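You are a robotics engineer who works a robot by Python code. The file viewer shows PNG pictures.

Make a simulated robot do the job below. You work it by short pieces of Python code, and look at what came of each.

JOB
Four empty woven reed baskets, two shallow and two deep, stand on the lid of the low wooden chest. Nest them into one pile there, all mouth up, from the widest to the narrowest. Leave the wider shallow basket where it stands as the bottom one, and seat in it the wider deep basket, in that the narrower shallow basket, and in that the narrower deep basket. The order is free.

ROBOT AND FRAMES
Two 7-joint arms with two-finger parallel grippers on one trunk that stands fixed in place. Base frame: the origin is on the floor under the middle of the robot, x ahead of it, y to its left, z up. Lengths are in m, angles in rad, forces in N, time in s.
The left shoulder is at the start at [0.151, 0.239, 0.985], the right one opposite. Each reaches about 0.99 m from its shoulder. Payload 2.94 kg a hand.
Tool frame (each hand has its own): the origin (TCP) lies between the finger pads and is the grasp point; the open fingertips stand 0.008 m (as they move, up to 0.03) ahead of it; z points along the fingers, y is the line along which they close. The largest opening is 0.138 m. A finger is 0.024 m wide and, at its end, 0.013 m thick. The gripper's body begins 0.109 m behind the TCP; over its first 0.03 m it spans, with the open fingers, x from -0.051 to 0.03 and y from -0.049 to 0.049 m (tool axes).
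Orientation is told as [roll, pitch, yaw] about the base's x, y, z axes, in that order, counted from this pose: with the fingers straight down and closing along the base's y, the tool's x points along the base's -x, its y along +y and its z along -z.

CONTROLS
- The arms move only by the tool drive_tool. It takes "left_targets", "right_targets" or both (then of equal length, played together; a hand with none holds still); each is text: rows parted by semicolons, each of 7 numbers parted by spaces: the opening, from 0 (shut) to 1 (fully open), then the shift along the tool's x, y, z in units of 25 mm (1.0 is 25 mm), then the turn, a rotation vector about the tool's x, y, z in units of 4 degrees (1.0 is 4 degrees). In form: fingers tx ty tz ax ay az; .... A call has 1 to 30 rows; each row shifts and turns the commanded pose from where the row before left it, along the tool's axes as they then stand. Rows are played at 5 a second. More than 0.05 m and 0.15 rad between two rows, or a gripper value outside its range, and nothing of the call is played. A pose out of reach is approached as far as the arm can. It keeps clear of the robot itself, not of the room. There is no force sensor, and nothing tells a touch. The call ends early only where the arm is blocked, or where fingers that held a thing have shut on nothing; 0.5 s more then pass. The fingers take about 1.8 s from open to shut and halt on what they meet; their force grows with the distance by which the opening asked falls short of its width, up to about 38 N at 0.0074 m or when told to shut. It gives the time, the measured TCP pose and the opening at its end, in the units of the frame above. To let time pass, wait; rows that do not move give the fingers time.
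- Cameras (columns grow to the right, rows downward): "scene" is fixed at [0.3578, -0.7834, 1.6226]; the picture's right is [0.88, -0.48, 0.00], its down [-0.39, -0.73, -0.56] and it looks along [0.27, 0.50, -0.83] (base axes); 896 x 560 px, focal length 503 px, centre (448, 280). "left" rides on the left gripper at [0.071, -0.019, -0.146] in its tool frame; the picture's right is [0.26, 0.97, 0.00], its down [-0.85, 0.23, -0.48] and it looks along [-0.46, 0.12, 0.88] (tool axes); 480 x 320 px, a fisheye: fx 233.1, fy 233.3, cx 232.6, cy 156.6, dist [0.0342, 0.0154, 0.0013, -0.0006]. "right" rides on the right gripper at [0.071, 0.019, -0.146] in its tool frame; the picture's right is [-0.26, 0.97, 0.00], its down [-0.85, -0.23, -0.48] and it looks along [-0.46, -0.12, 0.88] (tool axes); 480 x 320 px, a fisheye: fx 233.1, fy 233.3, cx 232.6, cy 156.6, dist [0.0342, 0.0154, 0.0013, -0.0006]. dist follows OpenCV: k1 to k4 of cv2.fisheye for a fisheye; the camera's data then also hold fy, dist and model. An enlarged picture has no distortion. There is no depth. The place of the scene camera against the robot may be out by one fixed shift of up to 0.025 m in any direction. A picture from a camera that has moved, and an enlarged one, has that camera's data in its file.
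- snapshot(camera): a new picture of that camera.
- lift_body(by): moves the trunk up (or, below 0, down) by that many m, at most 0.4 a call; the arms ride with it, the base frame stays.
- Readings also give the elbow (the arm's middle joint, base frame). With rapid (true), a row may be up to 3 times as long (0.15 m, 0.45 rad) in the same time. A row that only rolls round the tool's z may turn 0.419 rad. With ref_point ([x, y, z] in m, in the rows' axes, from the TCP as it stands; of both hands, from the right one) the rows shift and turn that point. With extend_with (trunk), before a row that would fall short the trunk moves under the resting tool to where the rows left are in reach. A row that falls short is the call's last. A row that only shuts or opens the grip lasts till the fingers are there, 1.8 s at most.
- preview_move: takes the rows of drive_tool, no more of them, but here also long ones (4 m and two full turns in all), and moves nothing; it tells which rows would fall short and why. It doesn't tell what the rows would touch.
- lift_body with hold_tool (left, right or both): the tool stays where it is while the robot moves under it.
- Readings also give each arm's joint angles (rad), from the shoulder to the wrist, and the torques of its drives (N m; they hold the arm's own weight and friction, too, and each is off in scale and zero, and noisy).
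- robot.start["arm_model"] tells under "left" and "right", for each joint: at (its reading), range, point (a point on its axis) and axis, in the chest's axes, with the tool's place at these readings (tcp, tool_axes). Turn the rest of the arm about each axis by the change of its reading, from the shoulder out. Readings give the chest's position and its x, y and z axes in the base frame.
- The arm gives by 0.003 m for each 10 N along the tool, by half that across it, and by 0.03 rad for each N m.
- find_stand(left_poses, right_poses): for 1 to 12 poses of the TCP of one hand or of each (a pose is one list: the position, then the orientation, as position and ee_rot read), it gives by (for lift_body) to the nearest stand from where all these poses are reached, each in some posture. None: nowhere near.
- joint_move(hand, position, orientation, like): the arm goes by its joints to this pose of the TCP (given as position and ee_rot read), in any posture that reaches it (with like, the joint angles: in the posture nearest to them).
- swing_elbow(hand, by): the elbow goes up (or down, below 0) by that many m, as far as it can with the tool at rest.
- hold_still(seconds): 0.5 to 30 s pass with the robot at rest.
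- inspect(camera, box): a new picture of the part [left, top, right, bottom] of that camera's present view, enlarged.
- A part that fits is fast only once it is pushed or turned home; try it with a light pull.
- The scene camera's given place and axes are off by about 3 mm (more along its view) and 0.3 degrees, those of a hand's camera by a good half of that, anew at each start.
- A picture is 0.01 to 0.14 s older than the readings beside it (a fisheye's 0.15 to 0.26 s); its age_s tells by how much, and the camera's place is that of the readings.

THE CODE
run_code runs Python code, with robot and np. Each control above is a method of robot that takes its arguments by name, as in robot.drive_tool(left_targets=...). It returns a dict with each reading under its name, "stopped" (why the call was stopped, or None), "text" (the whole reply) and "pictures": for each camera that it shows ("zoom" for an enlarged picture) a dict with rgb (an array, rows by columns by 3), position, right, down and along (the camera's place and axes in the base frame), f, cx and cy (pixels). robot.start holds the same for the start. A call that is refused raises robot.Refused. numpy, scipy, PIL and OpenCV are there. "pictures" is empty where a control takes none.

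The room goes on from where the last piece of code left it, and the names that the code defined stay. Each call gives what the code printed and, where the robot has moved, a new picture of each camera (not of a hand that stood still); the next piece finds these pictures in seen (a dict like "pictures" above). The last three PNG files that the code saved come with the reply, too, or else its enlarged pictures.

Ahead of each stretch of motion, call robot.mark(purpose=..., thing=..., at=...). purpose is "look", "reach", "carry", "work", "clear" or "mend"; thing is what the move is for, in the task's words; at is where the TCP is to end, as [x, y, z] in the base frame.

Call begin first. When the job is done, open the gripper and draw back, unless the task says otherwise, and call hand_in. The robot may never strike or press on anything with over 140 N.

Request:
begin()

```text
The code runs in /workdir/runs/start0.
time: 0.0
left_position: [0.5102, -0.0331, 1.0365]
left_ee_rot: [0.0, 0.0, -0.001]
left_grip_width: 0.1381
left_joint angles: [2.155, 0.681, -0.806, 1.805, 2.103, -2.011, 1.815]
left_joint torques: [20.42, 5.87, 10.1, -2.71, -0.7, -0.25, -0.12]
left_elbow: [0.4948, 0.288, 1.1299]
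right_position: [0.3951, -0.5413, 0.9956]
right_ee_rot: [0.002, -0.001, 0.0]
right_grip_width: 0.1379
right_joint angles: [-1.161, 1.644, 2.049, 1.991, 2.114, -2.011, 0.487]
right_joint torques: [3.7, 1.32, 13.21, -4.27, -1.27, 0.05, 0.0]
right_elbow: [0.0812, -0.6017, 1.0896]
trunk travel left (down, up): [-0.136, 0.598]
chest position: [0.1054, 0.0002, 0.9647]
chest axes: [[0.9565, -0.0003, -0.2916], [0.0004, 1.0, 0.0004], [0.2916, -0.0005, 0.9565]]
at 0 s; pictures: scene, right, left
```

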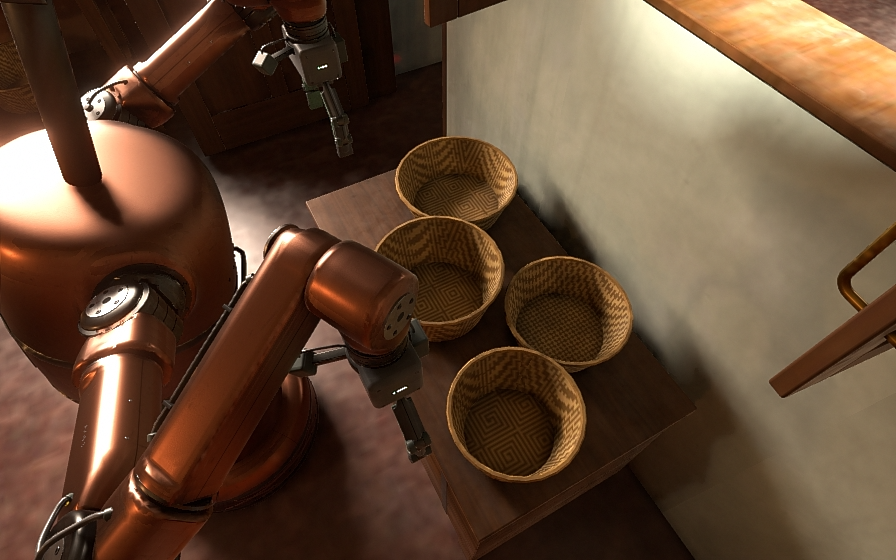

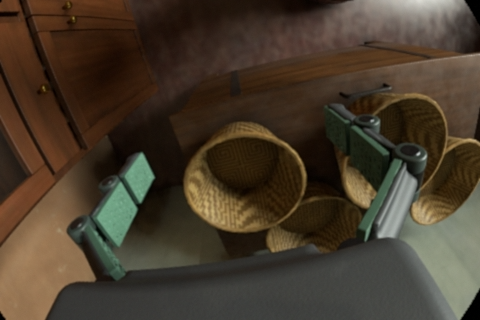

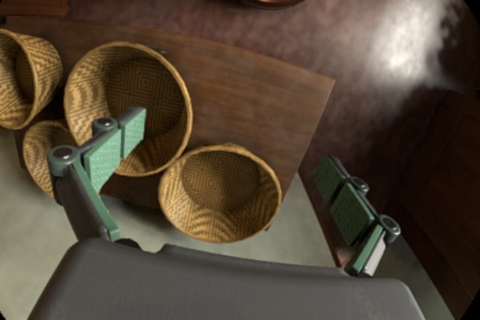

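```python
s=robot.start
print(s.keys())
for k,p in s['pictures'].items():
    print(k,{a:(b if a!='rgb' else b.shape) for a,b in p.items()})
print(s['arm_model'])
r=robot.inspect(camera='scene',box=[360,110,660,350]); z1=r['pictures']['zoom']
print({a:(b if a!='rgb' else b.shape) for a,b in z1.items()})
r=robot.inspect(camera='scene',box=[410,240,710,500]); z2=r['pictures']['zoom']
print({a:(b if a!='rgb' else b.shape) for a,b in z2.items()})
```

```text
dict_keys(['stopped', 'text', 'time', 'left_position', 'left_ee_rot', 'left_grip_width', 'left_joint angles', 'left_joint torques', 'left_elbow', 'right_position', 'right_ee_rot', 'right_grip_width', 'right_joint angles', 'right_joint torques', 'right_elbow', 'trunk travel left (down, up)', 'chest position', 'chest axes', 'pictures', 'arm_model'])
scene {'position': array([ 0.3578, -0.7834,  1.6226]), 'right': array([ 0.8788, -0.4771,  0.    ]), 'down': array([-0.394 , -0.7257, -0.5641]), 'along': array([ 0.2691,  0.4957, -0.8257]), 'f': 503.2, 'cx': 448.0, 'cy': 280.0, 'age_s': 0.056, 'rgb': (560, 896, 3)}
right {'position': array([ 0.3257, -0.522 ,  1.1393]), 'right': array([2.627e-01, 9.649e-01, 8.000e-04]), 'down': array([ 0.8478, -0.2312,  0.4773]), 'along': array([ 0.4607, -0.1247, -0.8787]), 'f': 233.1, 'cx': 232.6, 'cy': 156.6, 'fy': 233.3, 'dist': array([ 0.0342,  0.0154,  0.0013, -0.0006]), 'model': 'fisheye', 'age_s': 0.214, 'rgb': (320, 480, 3)}
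left {'position': array([ 0.4381, -0.0519,  1.182 ]), 'right': array([-2.622e-01,  9.651e-01, -7.000e-04]), 'down': array([0.8491, 0.231 , 0.4749]), 'along': array([ 0.4584,  0.1239, -0.88  ]), 'f': 233.1, 'cx': 232.6, 'cy': 156.6, 'fy': 233.3, 'dist': array([ 0.0342,  0.0154,  0.0013, -0.0006]), 'model': 'fisheye', 'age_s': 0.22, 'rgb': (320, 480, 3)}
{'left': {'at': [2.15618, 0.68103, -0.80634, 1.80397, 2.10277, -2.00975, 1.81479], 'range': [[-1.15192, 2.96706], [-0.40143, 2.56563], [-2.56563, 2.56563], [0.03491, 2.51327], [-2.86234, 2.86234], [-2.00713, 2.00713], [-3.00197, 3.00197]], 'point': [[0.0196, 0.1753, 0.0], [0.0378, 0.2392, 0.0324], [0.1247, 0.2621, 0.0998], [0.3224, 0.2885, 0.2727], [0.3082, 0.1914, 0.3328], [0.2906, -0.0309, 0.4319], [0.3067, -0.0309, 0.3793]], 'axis': [[0.0, -0.9554, -0.2952], [-0.5528, -0.246, 0.7962], [-0.7736, -0.2038, -0.6001], [0.6135, -0.4783, -0.6284], [0.3335, 0.8782, -0.3429], [-0.9281, 0.2419, -0.283], [-0.2916, 0.0003, 0.9565]], 'slides': [False, False, False, False, False, False, False], 'tcp': [0.3656, -0.0309, 0.1861], 'tool_axes': [[-0.9565, 0.0003, -0.2916], [0.0004, 1.0, -0.0002], [0.2916, -0.0003, -0.9565]]}, 'right': {'at': [-1.15995, 1.64358, 2.04971, 1.99212, 2.11429, -2.00992, 0.4873], 'range': [[-1.15192, 2.96706], [-0.40143, 2.56563], [-2.56563, 2.56563], [0.03491, 2.51327], [-2.86234, 2.86234], [-2.00713, 2.00713], [-3.00197, 3.00197]], 'point': [[0.0196, -0.1746, 0.0001], [-0.0005, -0.2446, 0.0127], [-0.0237, -0.3522, 0.0354], [-0.0586, -0.6019, 0.1135], [0.0141, -0.5822, 0.2005], [0.1938, -0.5403, 0.3601], [0.2099, -0.5403, 0.3076]], 'axis': [[-0.0002, -0.9552, 0.2959], [-0.3997, 0.2713, 0.8756], [-0.2067, -0.9573, 0.2022], [-0.7662, 0.2869, 0.575], [0.6397, 0.4245, 0.6407], [0.4478, -0.8834, 0.1382], [0.2933, -0.0008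, -0.956]], 'slides': [False, False, False, False, False, False, False], 'tcp': [0.2691, -0.5405, 0.1144], 'tool_axes': [[-0.956, -0.0004, -0.2933], [-0.0002, 1.0, -0.0009], [0.2933, -0.0008, -0.956]]}}
{'position': array([ 0.3578, -0.7834,  1.6226]), 'right': array([ 0.8788, -0.4771,  0.    ]), 'down': array([-0.394 , -0.7257, -0.5641]), 'along': array([ 0.2691,  0.4957, -0.8257]), 'f': 1174.2, 'cx': 303.3, 'cy': 396.7, 'age_s': 0.056, 'rgb': (560, 896, 3)}
{'position': array([ 0.3578, -0.7834,  1.6226]), 'right': array([ 0.8788, -0.4771,  0.    ]), 'down': array([-0.394 , -0.7257, -0.5641]), 'along': array([ 0.2691,  0.4957, -0.8257]), 'f': 1083.8, 'cx': 206.8, 'cy': 86.2, 'age_s': 0.056, 'rgb': (560, 896, 3)}
at 0 s; pictures: 002_zoom.png, 003_zoom.png
```

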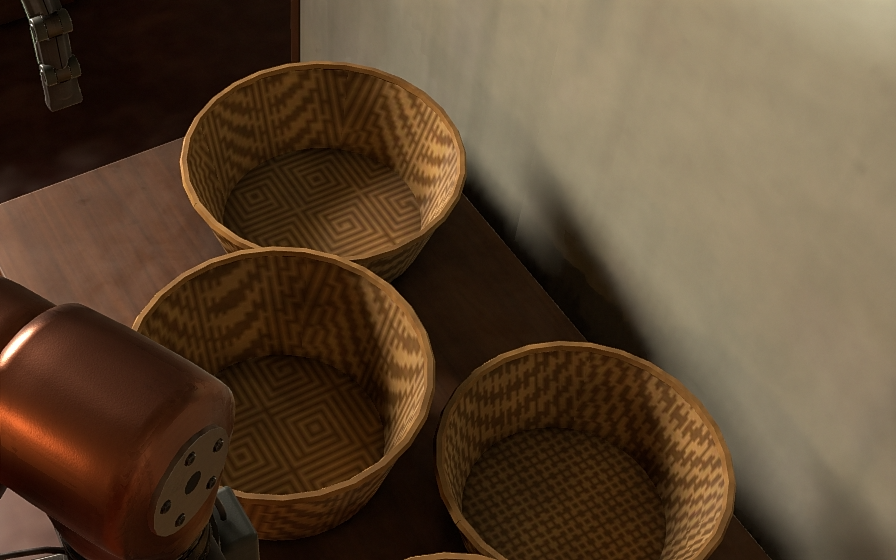

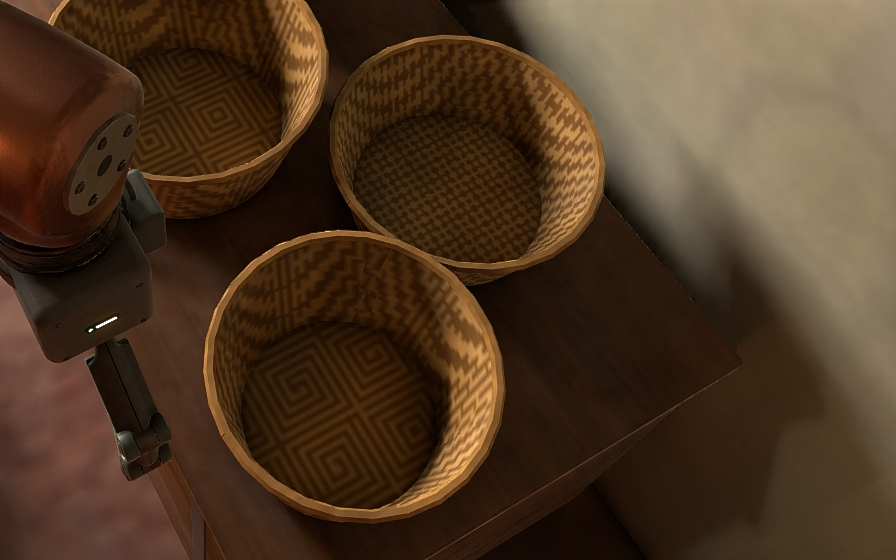

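```python
from PIL import Image
Z={}
Z['l1']=robot.inspect(camera='left',box=[40,20,310,260])['pictures']['zoom']
Z['r1']=robot.inspect(camera='right',box=[165,100,380,270])['pictures']['zoom']
Z['r2']=robot.inspect(camera='right',box=[310,70,480,250])['pictures']['zoom']
for k in Z: print(k,{a:(b if a!='rgb' else b.shape) for a,b in Z[k].items()})
```

```text
l1 {'position': array([ 0.4381, -0.0519,  1.182 ]), 'right': array([-2.622e-01,  9.651e-01, -7.000e-04]), 'down': array([0.8491, 0.231 , 0.4749]), 'along': array([ 0.4584,  0.1239, -0.88  ]), 'f': 305.9, 'cx': 362.4, 'cy': 276.6, 'age_s': 0.22, 'rgb': (480, 480, 3)}
r1 {'position': array([ 0.3257, -0.522 ,  1.1393]), 'right': array([2.627e-01, 9.649e-01, 8.000e-04]), 'down': array([ 0.8478, -0.2312,  0.4773]), 'along': array([ 0.4607, -0.1247, -0.8787]), 'f': 436.2, 'cx': 139.6, 'cy': 170.4, 'age_s': 0.214, 'rgb': (480, 480, 3)}
r2 {'position': array([ 0.3257, -0.522 ,  1.1393]), 'right': array([2.627e-01, 9.649e-01, 8.000e-04]), 'down': array([ 0.8478, -0.2312,  0.4773]), 'along': array([ 0.4607, -0.1247, -0.8787]), 'f': 351.4, 'cx': -120.9, 'cy': 230.4, 'age_s': 0.214, 'rgb': (480, 480, 3)}
at 0 s; pictures: 004_zoom.png, 005_zoom.png, 006_zoom.png
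```

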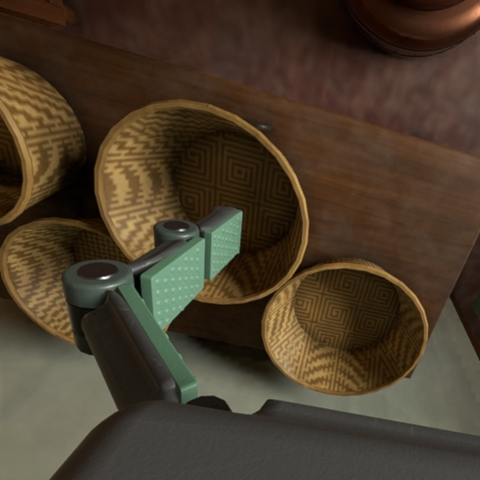

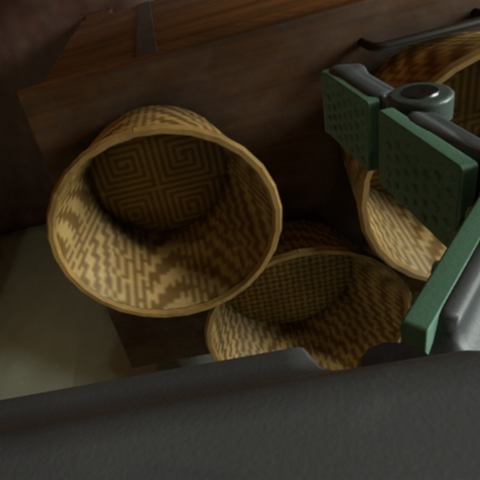

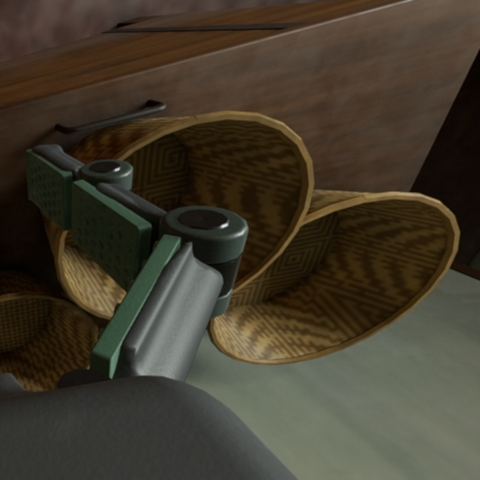

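```python
import cv2
from scipy.optimize import least_squares
Z['s1']=z1; Z['s2']=z2
def proj(p,P,shift=None):
    P=np.atleast_2d(P)-p['position']-(0 if shift is None else shift)
    x=P@p['right'];y=P@p['down'];z=P@p['along']
    if p.get('model')=='fisheye':
        r=np.hypot(x,y);th=np.arctan2(r,z);k=p['dist']
        td=th*(1+k[0]*th**2+k[1]*th**4+k[2]*th**6+k[3]*th**8)
        return np.c_[p['cx']+p['f']*td*x/r,p['cy']+p['fy']*td*y/r]
    return np.c_[p['cx']+p['f']*x/z,p['cy']+p['f']*y/z]
def ray(p,uv):
    uv=np.atleast_2d(np.array(uv,float))
    x=(uv[:,0]-p['cx'])/p['f'];y=(uv[:,1]-p['cy'])/p.get('fy',p['f'])
    if p.get('model')=='fisheye':
        td=np.hypot(x,y);k=p['dist'];th=td.copy()
        for _ in range(20): th=td/(1+k[0]*th**2+k[1]*th**4+k[2]*th**6+k[3]*th**8)
        s=np.sin(th)/np.maximum(td,1e-9);d=np.c_[x*s,y*s,np.cos(th)]
    else: d=np.c_[x,y,np.ones_like(x)]
    d=d@np.array([p['right'],p['down'],p['along']]);return d/np.linalg.norm(d,axis=1)[:,None]
def onz(p,uv,z,shift=None):
    d=ray(p,uv);o=p['position']+(0 if shift is None else shift)
    return o+d*((z-o[2])/d[:,2])[:,None]
def circ(c,n=180):
    t=np.linspace(0,2*np.pi,n,endpoint=False)
    return np.c_[c[0]+c[3]*np.cos(t),c[1]+c[3]*np.sin(t),np.full(n,c[2])]
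pts={'A':{'s1':[(184,165),(198,118),(232,89),(280,69),(325,64),(380,73),(423,96),(452,131),(462,170),(452,208),(423,240),(380,258),(230,236),(197,203)],
 'l1':[(265,328),(275,293),(305,270),(345,264),(390,277),(418,305),(426,335),(415,365),(385,386),(345,393),(300,383),(273,357)],
 'r2':[(330,205),(380,197),(420,197),(448,212),(456,240),(440,275),(390,320),(330,350),(270,361),(225,350)]},
'B':{'s1':[(137,326),(165,290),(210,263),(270,250),(320,255),(375,277),(415,320),(431,370),(422,420),(390,462),(340,488),(285,497),(240,496)],
 'l1':[(98,175),(108,138),(140,110),(180,103),(230,117),(275,152),(300,195),(305,235),(290,275),(255,297),(220,301),(120,245),(102,210)],
 'r2':[(200,118),(250,115),(290,135),(309,175),(300,225),(270,265),(62,260),(70,295),(140,141)]},
'C':{'s2':[(334,140),(345,95),(380,59),(440,39),(500,46),(555,76),(590,120),(602,170),(585,225),(540,256),(490,267),(355,205)],
 'r1':[(209,335),(220,305),(290,256),(330,251),(370,259),(400,282)],
 'l1':[(3,262),(15,232),(50,221),(90,226),(20,305),(50,331)]},
'D':{'s2':[(209,360),(220,310),(255,265),(310,238),(360,236),(420,256),(470,297),(498,355),(497,410),(470,470),(420,508),(360,516),(300,500),(245,460),(216,410)],
 'r1':[(51,220),(62,180),(95,147),(140,130),(190,131),(240,152),(272,187),(279,225),(262,270),(220,302),(170,313),(115,305),(70,272)]}}
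def res(x,prior=True):
    sh=x[16:19];out=[]
    for i,b in enumerate('ABCD'):
        c=x[4*i:4*i+4]
        for k,uv in pts[b].items():
            P=onz(Z[k],uv,c[2],sh if k[0]=='s' else None)
            out+=list((np.hypot(P[:,0]-c[0],P[:,1]-c[1])-c[3])*1000)
    out+=list(sh*1000/15)
    return np.array(out)
x0=np.array([.75,0,.7,.12,.6,-.1,.7,.12,.75,-.3,.7,.12,.55,-.45,.7,.12,0,0,0])
f=least_squares(res,x0,loss='soft_l1');print(f.x[:16].reshape(4,4).round(4),f.x[16:],np.std(f.fun))
fit=f.x.copy()
```

```text
[[ 0.8017  0.0141  0.7348  0.1499]
 [ 0.6198 -0.2285  0.7709  0.1383]
 [ 0.8209 -0.4296  0.7387  0.1277]
 [ 0.5978 -0.5684  0.769   0.1184]] [-0.01433979 -0.00175007  0.00725926] 1.684039086603835
at 0 s; pictures: none, as the robot has not moved
```

```python
SH=fit[16:19]
def tri(obs):
    A=np.zeros((3,3));b=np.zeros(3)
    L=[]
    for k,uv in obs:
        p=Z[k];d=ray(p,uv)[0];o=p['position']+(SH if k[0]=='s' else 0)
        M=np.eye(3)-np.outer(d,d);A+=M;b+=M@o;L.append((M,o))
    X=np.linalg.solve(A,b);return X.round(4),[round(np.linalg.norm(M@(X-o)),4) for M,o in L]
Z['s0']=s['pictures']['scene'];Z['l0']=s['pictures']['left'];Z['r0']=s['pictures']['right']
print('corner near-left',tri([('s0',(306,202)),('l0',(335,81))]))
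print('corner far-right',tri([('s2',(742,363)),('r1',(131,367))]))
print('corner near-right',tri([('s0',(479,540)),('r1',(18,90))]))
fl={'A':{'s1':[(223,215),(238,183),(270,160),(320,148),(370,156),(405,183),(421,220)],'l1':[(294,305),(305,332),(340,351),(375,345),(398,315),(397,292)]},
'B':{'s1':[(235,366),(280,355),(330,363),(367,391),(385,430),(383,455)],'l1':[(173,180),(182,150),(210,132),(250,137)]},
'C':{'s2':[(353,178),(368,142),(400,120),(440,114),(490,127),(525,160),(541,205),(530,245)],'r1':[(350,280),(330,306),(290,322),(250,319)]},
'D':{'s2':[(243,400),(258,358),(295,330),(340,321),(390,335),(425,370),(438,415),(425,465),(395,499)],'r1':[(91,175),(105,207),(150,229),(195,220),(222,195),(229,170)]}}
FL={}
for i,b in enumerate('ABCD'):
    def rr(c):
        o=[]
        for k,uv in fl[b].items():
            P=onz(Z[k],uv,c[2],SH if k[0]=='s' else None)
            o+=list((np.hypot(P[:,0]-c[0],P[:,1]-c[1])-c[3])*1000)
        return o
    g=least_squares(rr,[*fit[4*i:4*i+2],.62,.1]);FL[b]=g.x;print(b,g.x.round(4),np.std(g.fun))
def overlay(p,cs,name,shift=None,sc=1):
    im=cv2.resize(p['rgb'],None,fx=sc,fy=sc,interpolation=cv2.INTER_CUBIC).copy()
    for c in cs:
        P=circ(c,120) if len(c)==4 and np.ndim(c)==1 else np.atleast_2d(c)
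        for u in proj(p,P,shift):
            if np.all(np.abs(u)<3000): cv2.circle(im,(int(round((u[0]+.5)*sc-.5)),int(round((u[1]+.5)*sc-.5))),1,(0,255,255),-1)
    Image.fromarray(im).save(name)
cs=[fit[4*i:4*i+4] for i in range(4)]+list(FL.values())
overlay(Z['s1'],cs,'o1.png',SH);overlay(Z['s2'],cs,'o2.png',SH);overlay(Z['l1'],cs,'o3.png',None,2)
```

```text
corner near-left (array([0.4535, 0.2093, 0.6415]), [np.float64(0.0), np.float64(0.0)])
corner far-right (array([ 0.9594, -0.7091,  0.6377]), [np.float64(0.0005), np.float64(0.0005)])
corner near-right (array([ 0.4481, -0.7044,  0.6356]), [np.float64(0.002), np.float64(0.002)])
A [0.8022 0.0124 0.646  0.1116] 2.184047051009882
B [ 0.6202 -0.2314  0.6518  0.102 ] 0.8406575373519777
C [ 0.8189 -0.4279  0.643   0.0969] 0.7115645392247238
D [ 0.6    -0.5679  0.6415  0.089 ] 1.4428680149779296
at 0 s; pictures: o1.png, o2.png, o3.png
```

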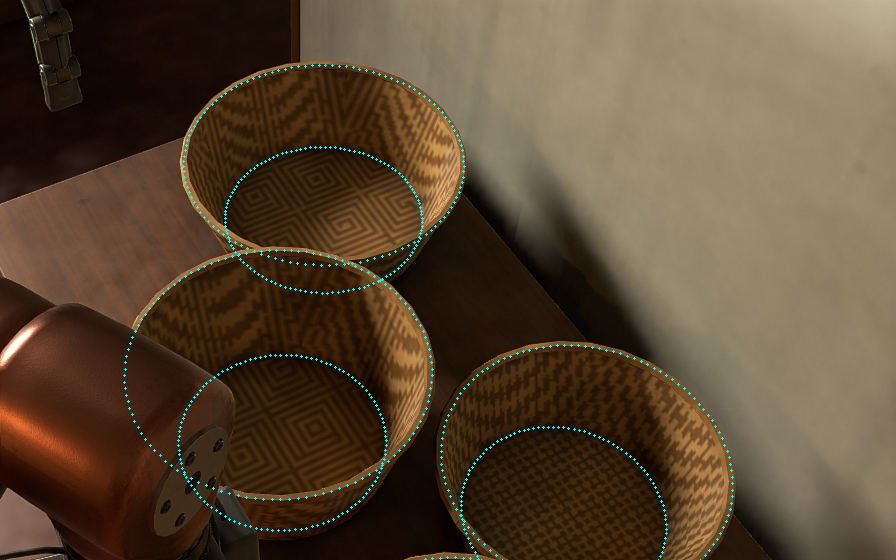

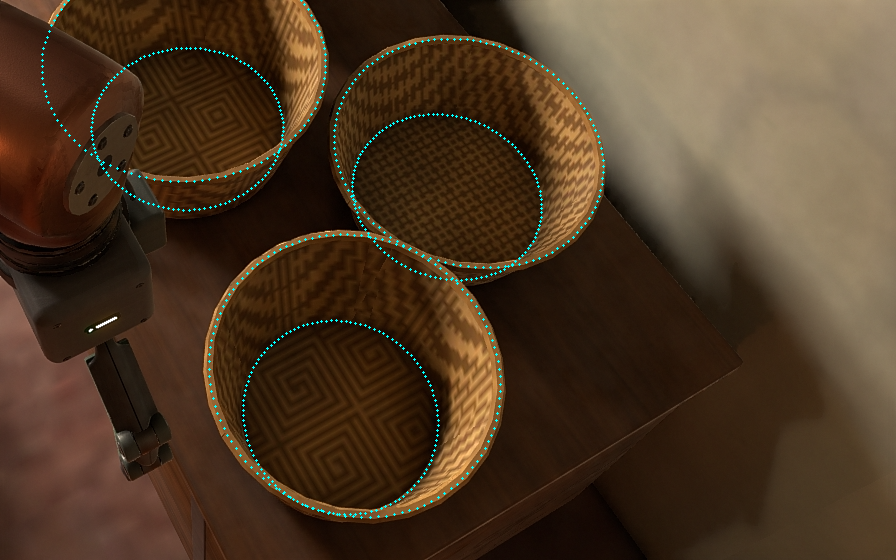

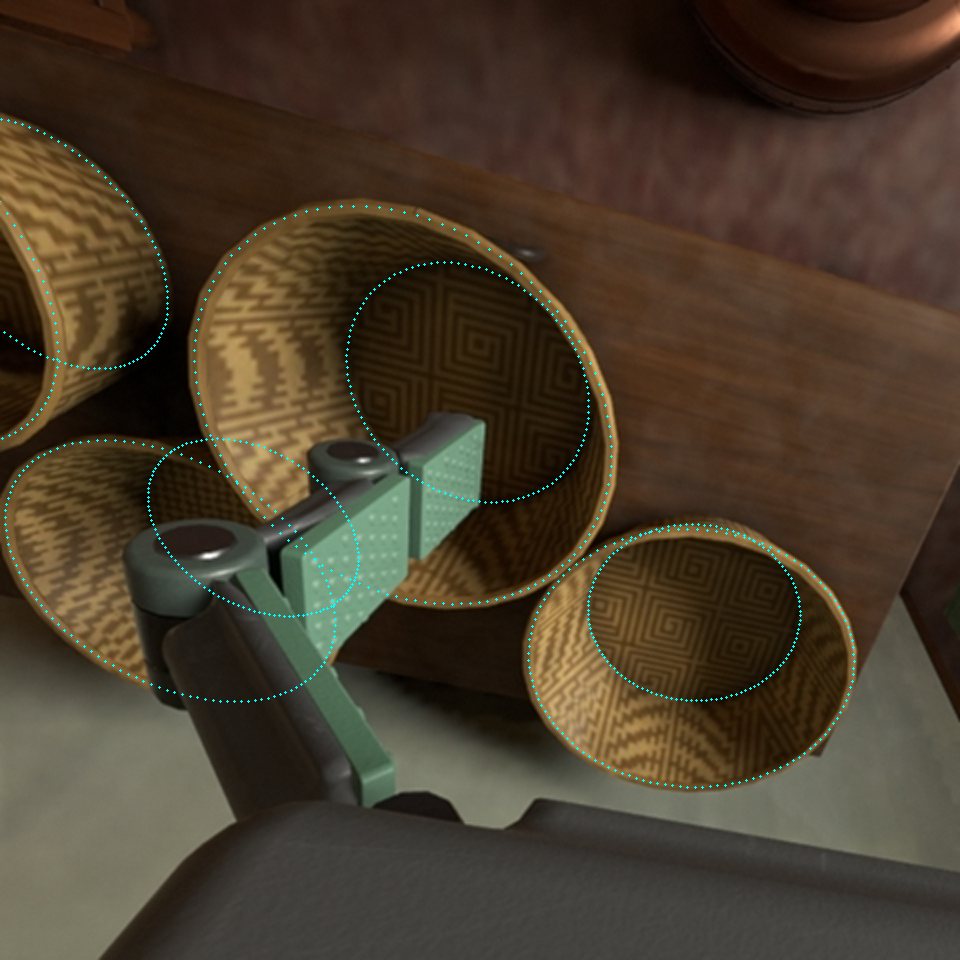

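```python
Z['sD']=robot.inspect(camera='scene',box=[440,400,590,494])['pictures']['zoom']
Z['sB']=robot.inspect(camera='scene',box=[410,270,560,364])['pictures']['zoom']
Z['sG']=robot.inspect(camera='scene',box=[230,10,400,170])['pictures']['zoom']
```

```text
at 0 s; pictures: 007_zoom.png, 008_zoom.png, 009_zoom.png
```

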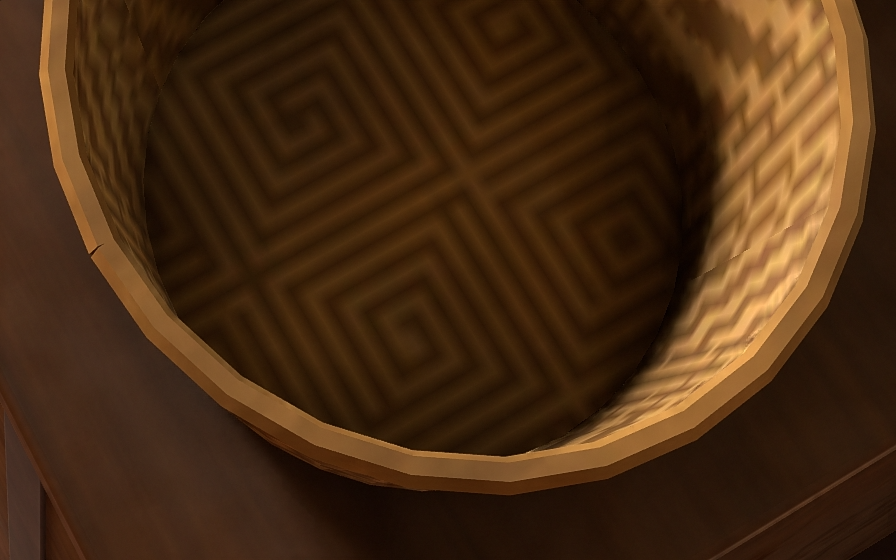

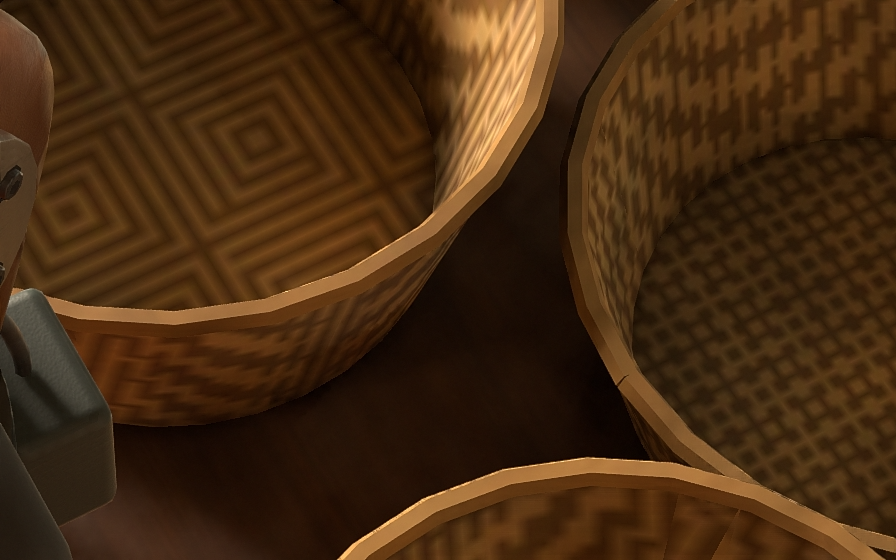

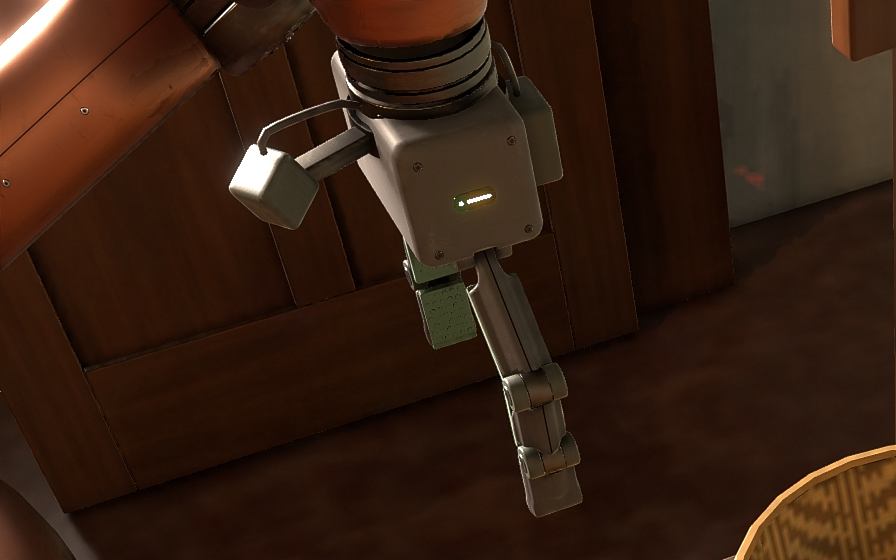

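```python
from scipy.spatial.transform import Rotation as Rot
BK={b:fit[4*i:4*i+4].copy() for i,b in enumerate('ABCD')}
P=onz(Z['sB'],[(120,424),(180,425),(250,413),(320,383),(380,340),(420,295)],0.638,SH)
print('B outer base r',np.hypot(*(P[:,:2]-BK['B'][:2]).T).round(4))
for b in 'ABCD':
    for k,uv in fl[b].items():
        P=onz(Z[k],uv,0.644,SH if k[0]=='s' else None); print(b,k,np.hypot(*(P[:,:2]-BK[b][:2]).T).round(4))
P=onz(Z['sD'],[(39,75),(65,72),(875,130),(840,122),(505,495),(505,456)],BK['D'][2],SH);print(np.hypot(*(P[:,:2]-BK['D'][:2]).T).round(4))
print('wall foot',onz(Z['s0'],[(630,465),(695,558)],0,SH))
for uv in [(645,0),(896,165),(447,25),(447,130)]:
    d=ray(Z['s0'],uv)[0];o=Z['s0']['position']+SH;print(uv,o+d*(0.99-o[0])/d[0])
R0=np.diag([-1.,1,-1])
def Rof(e): return Rot.from_euler('xyz',e).as_matrix()@R0
def eof(R): return Rot.from_matrix(R@R0.T).as_euler('xyz')
def rimpose(c,phi,tilt,depth,sgn):
    # depth: fingertip (0.03 ahead of the TCP when shut) below rim centre along the wall
    phi=np.radians(phi);t=np.radians(tilt);u=np.array([np.cos(phi),np.sin(phi),0]);k=np.array([0,0,1.])
    z=-np.cos(t)*k-np.sin(t)*u;y=sgn*(np.cos(t)*u-np.sin(t)*k);x=np.cross(y,z)
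    return c[:3]+c[3]*u+z*(depth-0.03),np.c_[x,y,z]
def pl(p,R): return [float(v) for v in list(p)+list(eof(R))]
for phi in (90,110,135):
    a=rimpose(BK['B'],phi,15,.03,1);b=rimpose(np.r_[BK['A'][:2],.777,BK['B'][3]],phi,15,.03,1)
    print(phi,np.round(pl(*a),3),robot.find_stand(left_poses=[pl(*a),pl(a[0]+[0,0,.13],a[1]),pl(*b),pl(b[0]+[0,0,.13],b[1])])['text'])
for n in 'CD':
  for phi in (-90,-110,-135):
    a=rimpose(BK[n],phi,15,.03,-1);b=rimpose(np.r_[BK['A'][:2],.78,BK[n][3]],phi,15,.03,-1)
    print(n,phi,np.round(pl(*a),3),robot.find_stand(right_poses=[pl(*a),pl(a[0]+[0,0,.17],a[1]),pl(*b),pl(b[0]+[0,0,.16],b[1])])['text'])
```

```text
B outer base r [0.1081 0.1073 0.1068 0.1064 0.1073 0.109 ]
A s1 [0.1128 0.1108 0.1089 0.1105 0.1128 0.1102 0.1121]
A l1 [0.1131 0.1139 0.1183 0.1155 0.1088 0.1107]
B s1 [0.1028 0.105  0.1073 0.106  0.1049 0.1025]
B l1 [0.1091 0.1067 0.1034 0.1003]
C s2 [0.0992 0.0995 0.0982 0.0968 0.0967 0.0936 0.0937 0.0947]
C r1 [0.0962 0.0953 0.0929 0.0946]
D s2 [0.0877 0.0888 0.0874 0.0891 0.0923 0.093  0.0908 0.0872 0.0875]
D r1 [0.0895 0.089  0.088  0.0877 0.0894 0.0894]
[0.1232 0.1155 0.1228 0.1127 0.1233 0.1132]
wall foot [[ 1.04093526 -0.69626733  0.        ]
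 [ 1.03532481 -0.98493267  0.        ]]
(645, 0) [ 0.99       -0.23155163  1.23231664]
(896, 165) [ 0.99       -0.65104027  1.23521967]
(447, 25) [0.99       0.41153331 0.88250312]
(447, 130) [0.99       0.41278015 0.52505763]
90 [ 0.62  -0.09   0.771 -0.262  0.    -0.   ] by: -0.1
110 [ 0.572 -0.099  0.771 -0.262  0.     0.349] by: 0.0
135 [ 0.522 -0.131  0.771 -0.262  0.     0.785] by: 0.0
C -90 [ 0.821 -0.557  0.739  0.262  0.     0.   ] by: None
C -110 [ 0.777 -0.55   0.739  0.262  0.    -0.349] by: None
C -135 [ 0.731 -0.52   0.739  0.262  0.    -0.785] by: 0.0
D -90 [ 0.598 -0.687  0.769  0.262  0.     0.   ] by: None
D -110 [ 0.557 -0.68   0.769  0.262  0.    -0.349] by: -0.1
D -135 [ 0.514 -0.652  0.769  0.262  0.    -0.785] by: 0.0
at 0 s; pictures: scene
```

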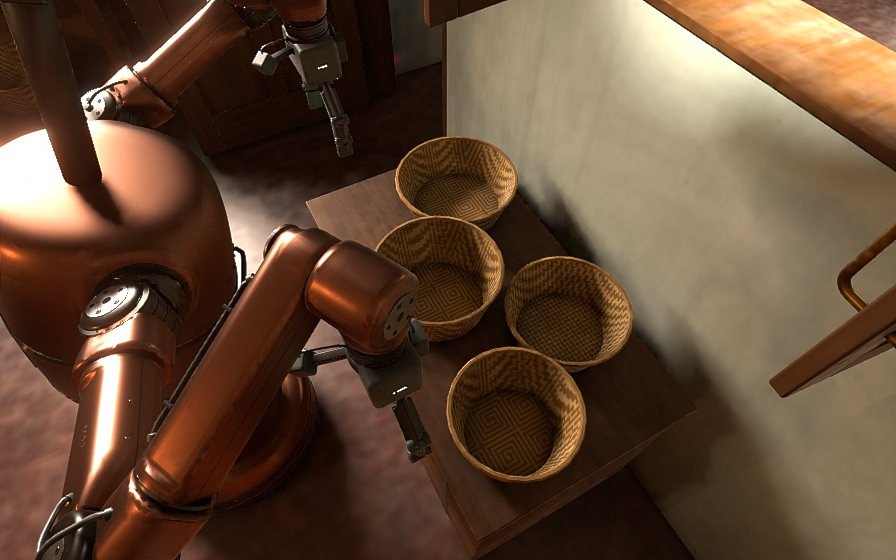

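```python
from scipy.spatial.transform import Slerp
ST=dict(s)
def cur(h): return np.array(ST[h+'_position']),Rof(ST[h+'_ee_rot'])
def rows(start,poses):
    p,R=start;out=[]
    for q,Q,g in poses:
        d=R.T@(q-p)/0.025;a=np.degrees(Rot.from_matrix(R.T@Q).as_rotvec())/4
        out.append(' '.join('%.4f'%v for v in [g,*d,*a]));p,R=q,Q
    return '; '.join(out)
def prev(h,poses): return robot.preview_move(**{h+'_targets':rows(cur(h),poses)})['text']
up=lambda a,dz,g=0.4:(a[0]+[0,0,dz],a[1],g)
for p1,p2 in ((135,135),(135,150),(120,120)):
    a=rimpose(BK['B'],p1,15,.025,1);b=rimpose(np.r_[BK['A'][:2],.777,BK['B'][3]],p2,15,.025,1)
    print('B',p1,p2,prev('left',[up(a,.06),up(a,0),up(a,.14),up(b,.13),up(b,0),up(b,.12)]))
for n,h,p1,p2,sg in (('C','right',160,180,-1),('C','right',165,195,-1),('C','right',165,215,-1),('C','right',160,180,1),('C','right',150,150,1),('C','left',140,140,1),('D','right',-135,-135,-1),('D','right',-160,-140,-1),('D','right',180,210,-1)):
    a=rimpose(BK[n],p1,16,.02,sg);b=rimpose(np.r_[BK['A'][:2],.785,BK[n][3]],p2,16,.02,sg)
    print(n,h,p1,p2,sg,prev(h,[up(a,.08),up(a,0),up(a,.18),up(b,.16),up(b,0),up(b,.12)]))
p,R=cur('left')
tips=np.array([[x,y,z] for x in(-.012,.012) for y in(-.069,.069) for z in (.008,-.002,-.012,-.022)])
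overlay(Z['l0'],[p+tips@R.T],'o1.png',None,2)
```

```text
B 135 135 every row is in reach
B 135 150 every row is in reach
B 120 120 every row is in reach
C right 160 180 -1 right hand would fall short: row 4, 5, 6 (row 4: joint 2 at its end (1 is at the shoulder); short by 0.223 m and 0.192 rad; another posture of the arm reaches the last pose; with extend_with the robot looks for a place from which the rows are in reach)
C right 165 195 -1 right hand would fall short: row 4, 5, 6 (row 4: joint 2 at its end (1 is at the shoulder); short by 0.171 m and 0.227 rad; the last pose is in reach with the trunk moved by 0.05 m; with extend_with the robot looks for a place from which the rows are in reach)
C right 165 215 -1 right hand would fall short: row 4, 5, 6 (row 4: joint 2 at its end (1 is at the shoulder); short by 0.122 m and 0.314 rad; the last pose is in reach with the trunk moved by -0.05 m; with extend_with the robot looks for a place from which the rows are in reach)
C right 160 180 1 right hand would fall short: row 4, 5, 6 (row 4: joint 2 at its end (1 is at the shoulder); short by 0.225 m and 0.192 rad; the last pose is in reach with the trunk moved by 0.05 m; with extend_with the robot looks for a place from which the rows are in reach)
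C right 150 150 1 right hand would fall short: row 4, 5, 6 (row 4: joint 2 at its end (1 is at the shoulder); short by 0.333 m and 0.0 rad; the last pose is in reach with the trunk moved by 0.05 m; with extend_with the robot looks for a place from which the rows are in reach)
C left 140 140 1 left hand would fall short: row 1, 2, 3 (row 1: the arm is stretched; short by 0.02 m and 0.035 rad; another posture of the arm reaches the last pose; with extend_with the robot looks for a place from which the rows are in reach)
D right -135 -135 -1 right hand would fall short: row 4, 5, 6 (row 4: joint 2 at its end (1 is at the shoulder); short by 0.099 m and 0.0 rad; another posture of the arm reaches the last pose; with extend_with the robot looks for a place from which the rows are in reach)
D right -160 -140 -1 right hand would fall short: row 4, 5, 6 (row 4: joint 2 at its end (1 is at the shoulder); short by 0.099 m and 0.07 rad; another posture of the arm reaches the last pose; with extend_with the robot looks for a place from which the rows are in reach)
D right 180 210 -1 right hand would fall short: row 4, 5, 6 (row 4: joint 2 at its end (1 is at the shoulder); short by 0.107 m and 0.105 rad; the last pose is in reach with the trunk moved by -0.05 m; with extend_with the robot looks for a place from which the rows are in reach)
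at 0 s; pictures: scene, o1.png
```

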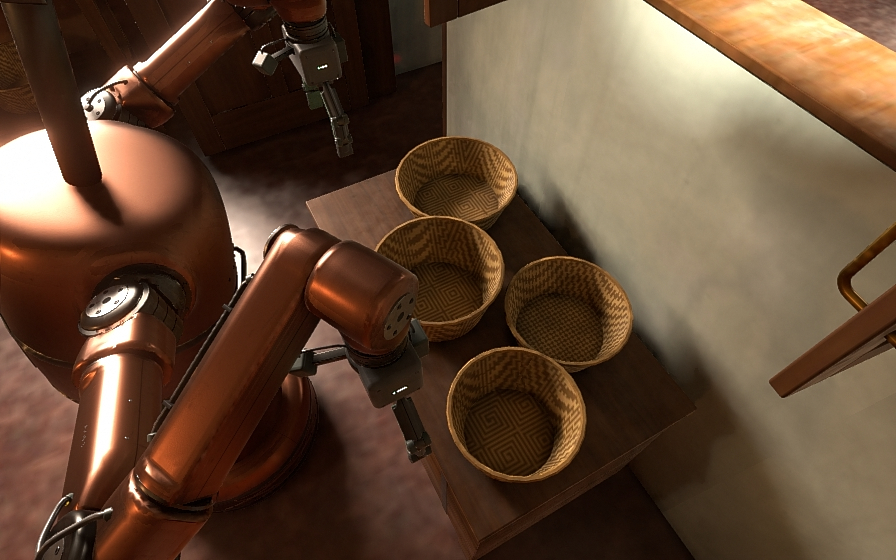

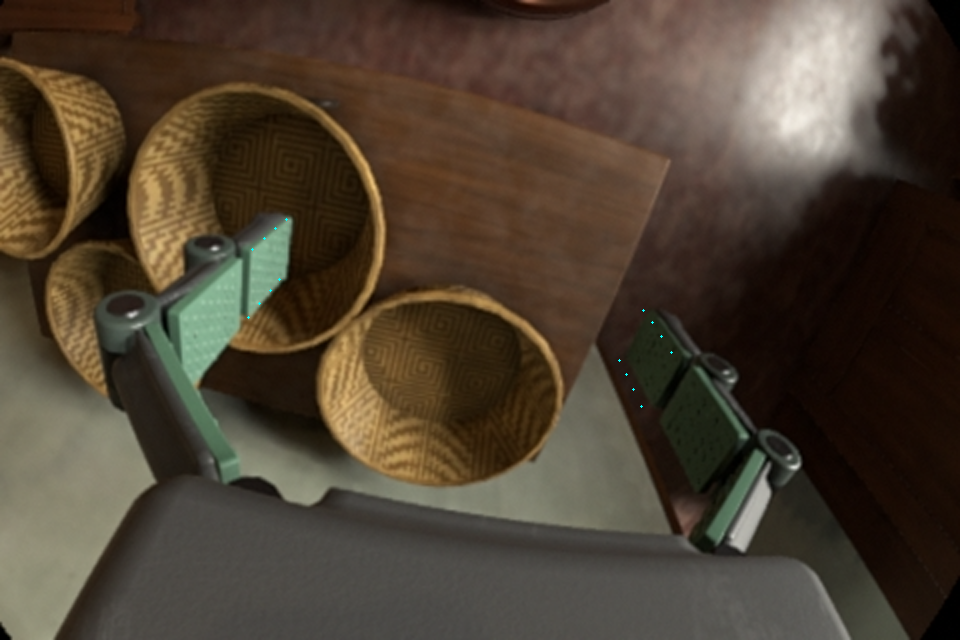

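```python
AM=s['arm_model']
def fk(h,q,full=False,st=None):
    st=st or ST;m=AM[h];R=np.eye(3);t=np.zeros(3);P=[]
    for i in range(7):
        a=np.array(m['axis'][i]);a/=np.linalg.norm(a);pt=np.array(m['point'][i]);P.append(R@pt+t)
        Ri=Rot.from_rotvec(a*(q[i]-m['at'][i])).as_matrix()
        t=t+R@(pt-Ri@pt);R=R@Ri
    C=np.array(st['chest axes']).T;c=np.array(st['chest position'])
    p=c+C@(R@np.array(m['tcp'])+t);Q=C@R@np.array(m['tool_axes']).T
    if full: return p,Q,[c+C@x for x in P]
    return p,Q
def ik(h,p,R,q0,w=0.003,mid=0.0):
    lo,hi=np.array(AM[h]['range']).T
    def r(q):
        a,B=fk(h,q);return np.r_[a-p,0.3*Rot.from_matrix(B.T@R).as_rotvec(),w*(q-q0),mid*((q-(lo+hi)/2)/((hi-lo)/2))**3]
    g=least_squares(r,np.clip(q0,lo+1e-3,hi-1e-3),bounds=(lo,hi),max_nfev=60);return g.x,np.linalg.norm(g.fun[:6])
print(fk('right',s['right_joint angles'],True))
rng=np.random.default_rng(0)
lo,hi=np.array(AM['right']['range']).T
for sg in (-1,1):
    a=rimpose(BK['C'],170,16,.02,sg)
    for i in range(10):
        q,e=ik('right',a[0]+[0,0,.08],a[1],rng.uniform(lo,hi) if i else np.array(s['right_joint angles']),w=0.0005,mid=0.003)
        if e<.002: print(sg,q.round(2),fk('right',q,True)[2][3].round(3))
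```

```text
(array([ 0.39580723, -0.54085784,  0.99511325]), array([[-9.99941572e-01,  7.12490092e-04, -5.35938282e-04],
       [ 8.00724913e-04,  1.00000016e+00, -5.59941756e-04],
       [ 5.35035145e-04, -5.52840316e-04, -9.99941955e-01]]), [array([ 0.12410672, -0.17440593,  0.95901045]), array([ 0.1085244 , -0.24439996,  0.97691744]), array([ 0.09295284, -0.3520019 ,  1.00538488]), array([ 0.08237844, -0.60172591,  1.0901947 ]), array([ 0.17740294, -0.5822172 ,  1.15209015]), array([ 0.39602195, -0.54071963,  1.25208303]), array([ 0.39598594, -0.54070643,  1.19717196])])
-1 [-0.6   2.31  0.87  1.84  1.83 -1.08  2.46] [ 0.295 -0.519  1.151]
-1 [ 1.45  1.52 -0.9   1.57 -1.6   1.51 -0.97] [ 0.327 -0.57   1.023]
-1 [ 1.37  1.49 -0.79  1.57 -1.64  1.56 -0.97] [ 0.33  -0.57   1.009]
-1 [-0.57  2.32  0.83  1.84  1.84 -1.06  2.46] [ 0.295 -0.516  1.155]
-1 [ 1.65  1.56 -1.18  1.58 -1.52  1.42 -0.97] [ 0.322 -0.567  1.053]
-1 [-0.61  2.35  0.74  1.46 -1.1   1.07 -1.11] [ 0.304 -0.513  1.151]
-1 [ 1.74  1.57 -1.31  1.58 -1.49  1.38 -0.97] [ 0.32  -0.565  1.064]
-1 [ 1.8   1.58 -1.39  1.58 -1.47  1.36 -0.97] [ 0.319 -0.563  1.071]
1 [-0.62  2.31  0.9   1.84  1.82 -1.09 -0.68] [ 0.295 -0.521  1.148]
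1 [ 1.58  1.58 -1.1   1.98  1.56 -1.43 -0.59] [ 0.312 -0.573  1.047]
1 [-0.54  2.38  0.62  1.47 -1.03  1.03  2.01] [ 0.304 -0.504  1.163]
1 [-0.59  2.36  0.71  1.46 -1.08  1.06  2.03] [ 0.304 -0.511  1.153]
1 [ 2.18 -0.07  1.85  1.58 -1.52 -1.5  -2.46] [ 0.484 -0.077  1.049]
1 [ 1.51  1.57 -1.01  1.98  1.54 -1.46 -0.59] [ 0.314 -0.574  1.038]
at 0 s; pictures: none, as the robot has not moved
```

```python
from scipy.special import comb
CMD={h:(*cur(h),1.0) for h in('left','right')}
def bez(start,ctrl,end,v=0.2,n=None,rot=(0,1),gr=(0,.7),w=0.5):
    p0,Ra,g0=start;p1,Rb,g1=end
    C=np.array([p0,*ctrl,p1],float);k=len(C)-1;u=np.linspace(0,1,400)
    P=sum(comb(k,i)*(u**i*(1-u)**(k-i))[:,None]*C[i] for i in range(k+1))
    return timed(P,Ra,Rb,g0,g1,v,n,rot,gr,w)
def timed(P,Ra,Rb,g0,g1,v=0.2,n=None,rot=(0,1),gr=(0,.7),w=0.5):
    L=np.r_[0,np.cumsum(np.linalg.norm(np.diff(P,axis=0),axis=1)+1e-12)]
    ang=Rot.from_matrix(Ra.T@Rb).magnitude()
    n=n or max(3,int(np.ceil(max(L[-1]/v,ang/w/(rot[1]-rot[0]))*1.5*5)))
    sl=Slerp([0,1],Rot.from_matrix([Ra,Rb]));out=[]
    for i in range(1,n+1):
        t=i/n;e=t*t*(3-2*t)
        p=np.array([np.interp(e*L[-1],L,P[:,j]) for j in range(3)])
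        out.append((p,sl(np.clip((e-rot[0])/(rot[1]-rot[0]),0,1)).as_matrix(),g0+(g1-g0)*np.clip((t-gr[0])/(gr[1]-gr[0]),0,1)))
    return out
def play(**paths):
    global ST
    r=robot.drive_tool(**{h+'_targets':rows(CMD[h][:2],ps) for h,ps in paths.items()})
    ST.update(r)
    for h,ps in paths.items():
        CMD[h]=ps[-1];p,R=cur(h)
        print(h,'rows',len(ps),'t',r['time'],'stopped',r['stopped'],'pos',p,'err mm',((p-ps[-1][0])*1000).round(1),'deg',np.degrees(Rot.from_matrix(R@ps[-1][1].T).as_rotvec()).round(2),'grip',r[h+'_grip_width'],'\n q',r[h+'_joint angles'],'tq',r[h+'_joint torques'])
        if r['stopped']: print(r['text']);CMD[h]=(p,R,ps[-1][2])
    return r
gB=rimpose(BK['B'],135,14.5,.024,1)
pre=(gB[0]-0.06*gB[1][:,2],gB[1],0.33)
path=bez(CMD['left'],[pre[0]-0.08*gB[1][:,2]],pre,v=.2,w=.55)
robot.mark(purpose='reach',thing='wider deep basket',at=gB[0].tolist())
r=play(left=path)
```

```text
left rows 12 t 2.9 stopped None pos [ 0.5097 -0.1167  0.8339] err mm [-0.6  2.4 -0.9] deg [0.04 0.12 0.15] grip 0.0452 
 q [2.107, 0.67, -1.304, 2.176, 1.628, -1.36, 2.782] tq [19.46, 5.66, 10.95, -2.27, -1.23, -0.02, -0.1]
at 3 s; pictures: scene, left
```

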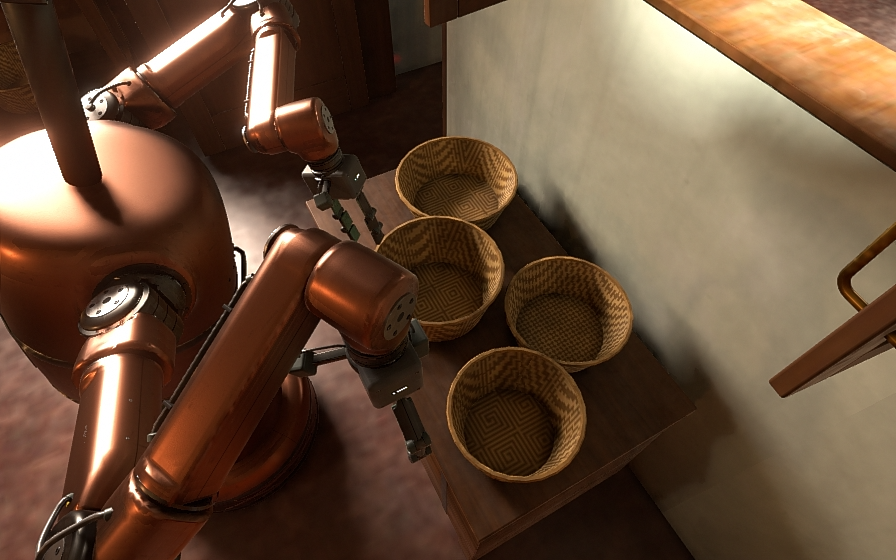

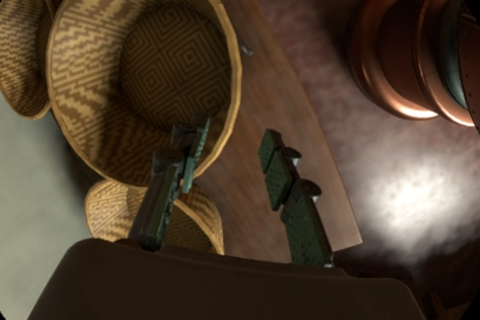

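```python
r=robot.snapshot(camera='left');Z['l2']=r['pictures']['left'];print(r['text'])
Z['l3']=robot.inspect(camera='left',box=[150,50,330,230])['pictures']['zoom']
Z['s3']=robot.inspect(camera='scene',box=[290,150,450,270])['pictures']['zoom']
p,R=cur('left')
tips=np.array([[x,y,z] for x in(-.012,.012) for y in(-.0226,.0226) for z in (.03,.02,.01,0)])
cs=list(BK.values())
overlay(Z['l2'],cs+[p+tips@R.T],'o1.png',None,2)
overlay(Z['l3'],cs+[p+tips@R.T],'o2.png',None,2)
overlay(Z['s3'],cs+[p+tips@R.T],'o3.png',SH,1)
```

```text
taken
at 3 s; pictures: o1.png, o2.png, o3.png
```

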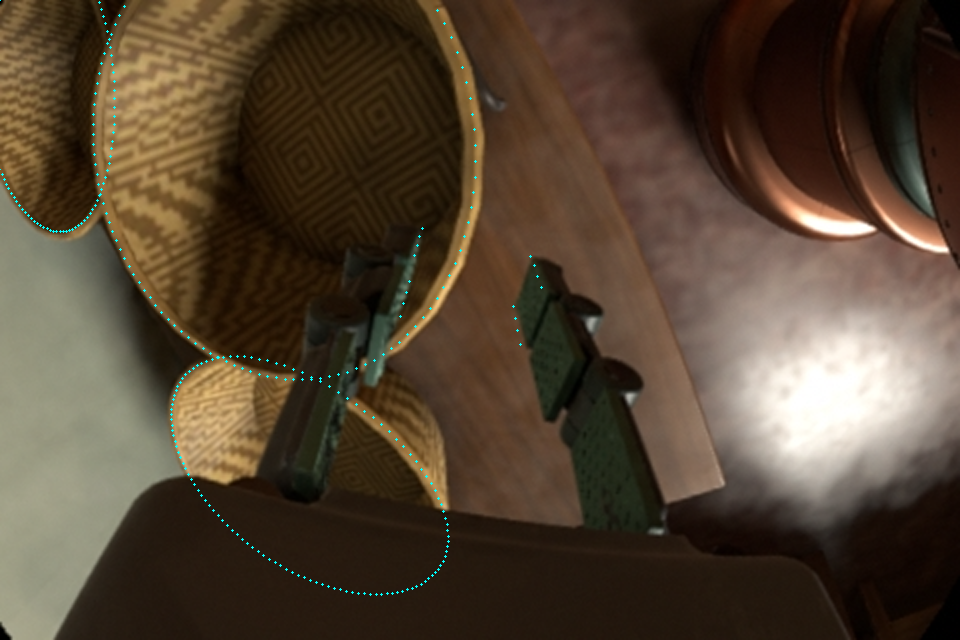

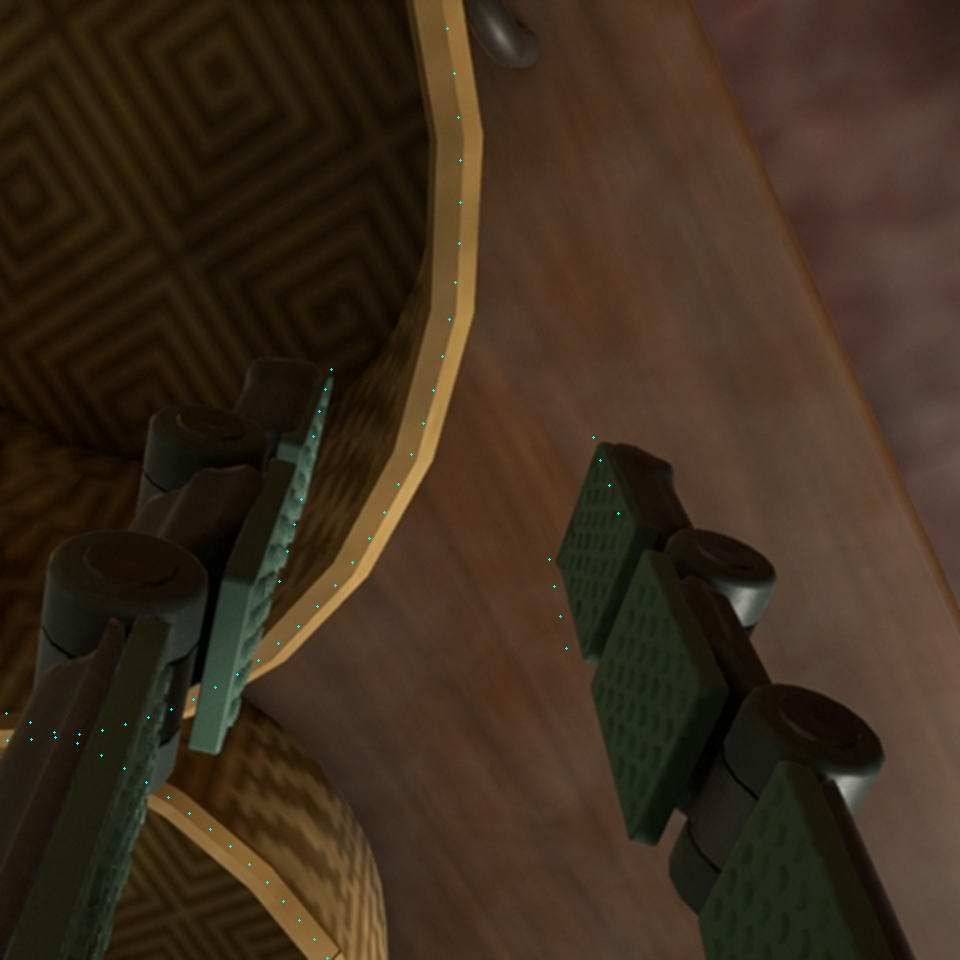

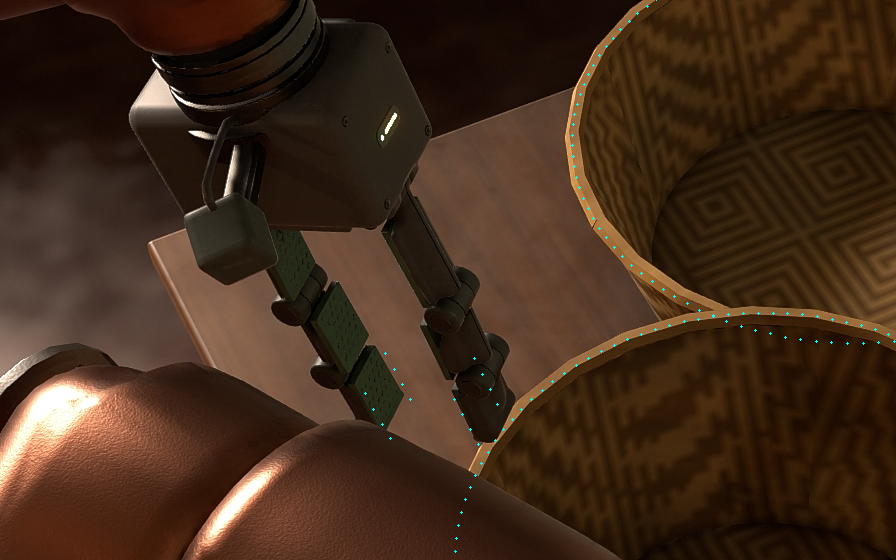

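```python
path=bez(CMD['left'],[],(gB[0],gB[1],0.2),n=6,gr=(0,1))+[(gB[0],gB[1],0.0)]*2
r=play(left=path)
Z['l4']=robot.inspect(camera='left',box=[150,50,330,230])['pictures']['zoom']
Z['s4']=robot.inspect(camera='scene',box=[320,180,520,350])['pictures']['zoom']
overlay(Z['l4'],cs,'o2.png',None,2)
overlay(Z['s4'],cs,'o3.png',SH,1)
```

```text
left rows 8 t 5.6 stopped None pos [ 0.519  -0.1278  0.7766] err mm [-2.   1.9 -0.1] deg [-0.12 -0.2   0.26] grip 0.0136 
 q [2.033, 0.616, -1.403, 2.162, 1.478, -1.3, 2.81] tq [20.33, 5.96, 11.26, -0.79, -0.97, -0.18, -0.19]
at 6 s; pictures: scene, left, o2.png, o3.png
```

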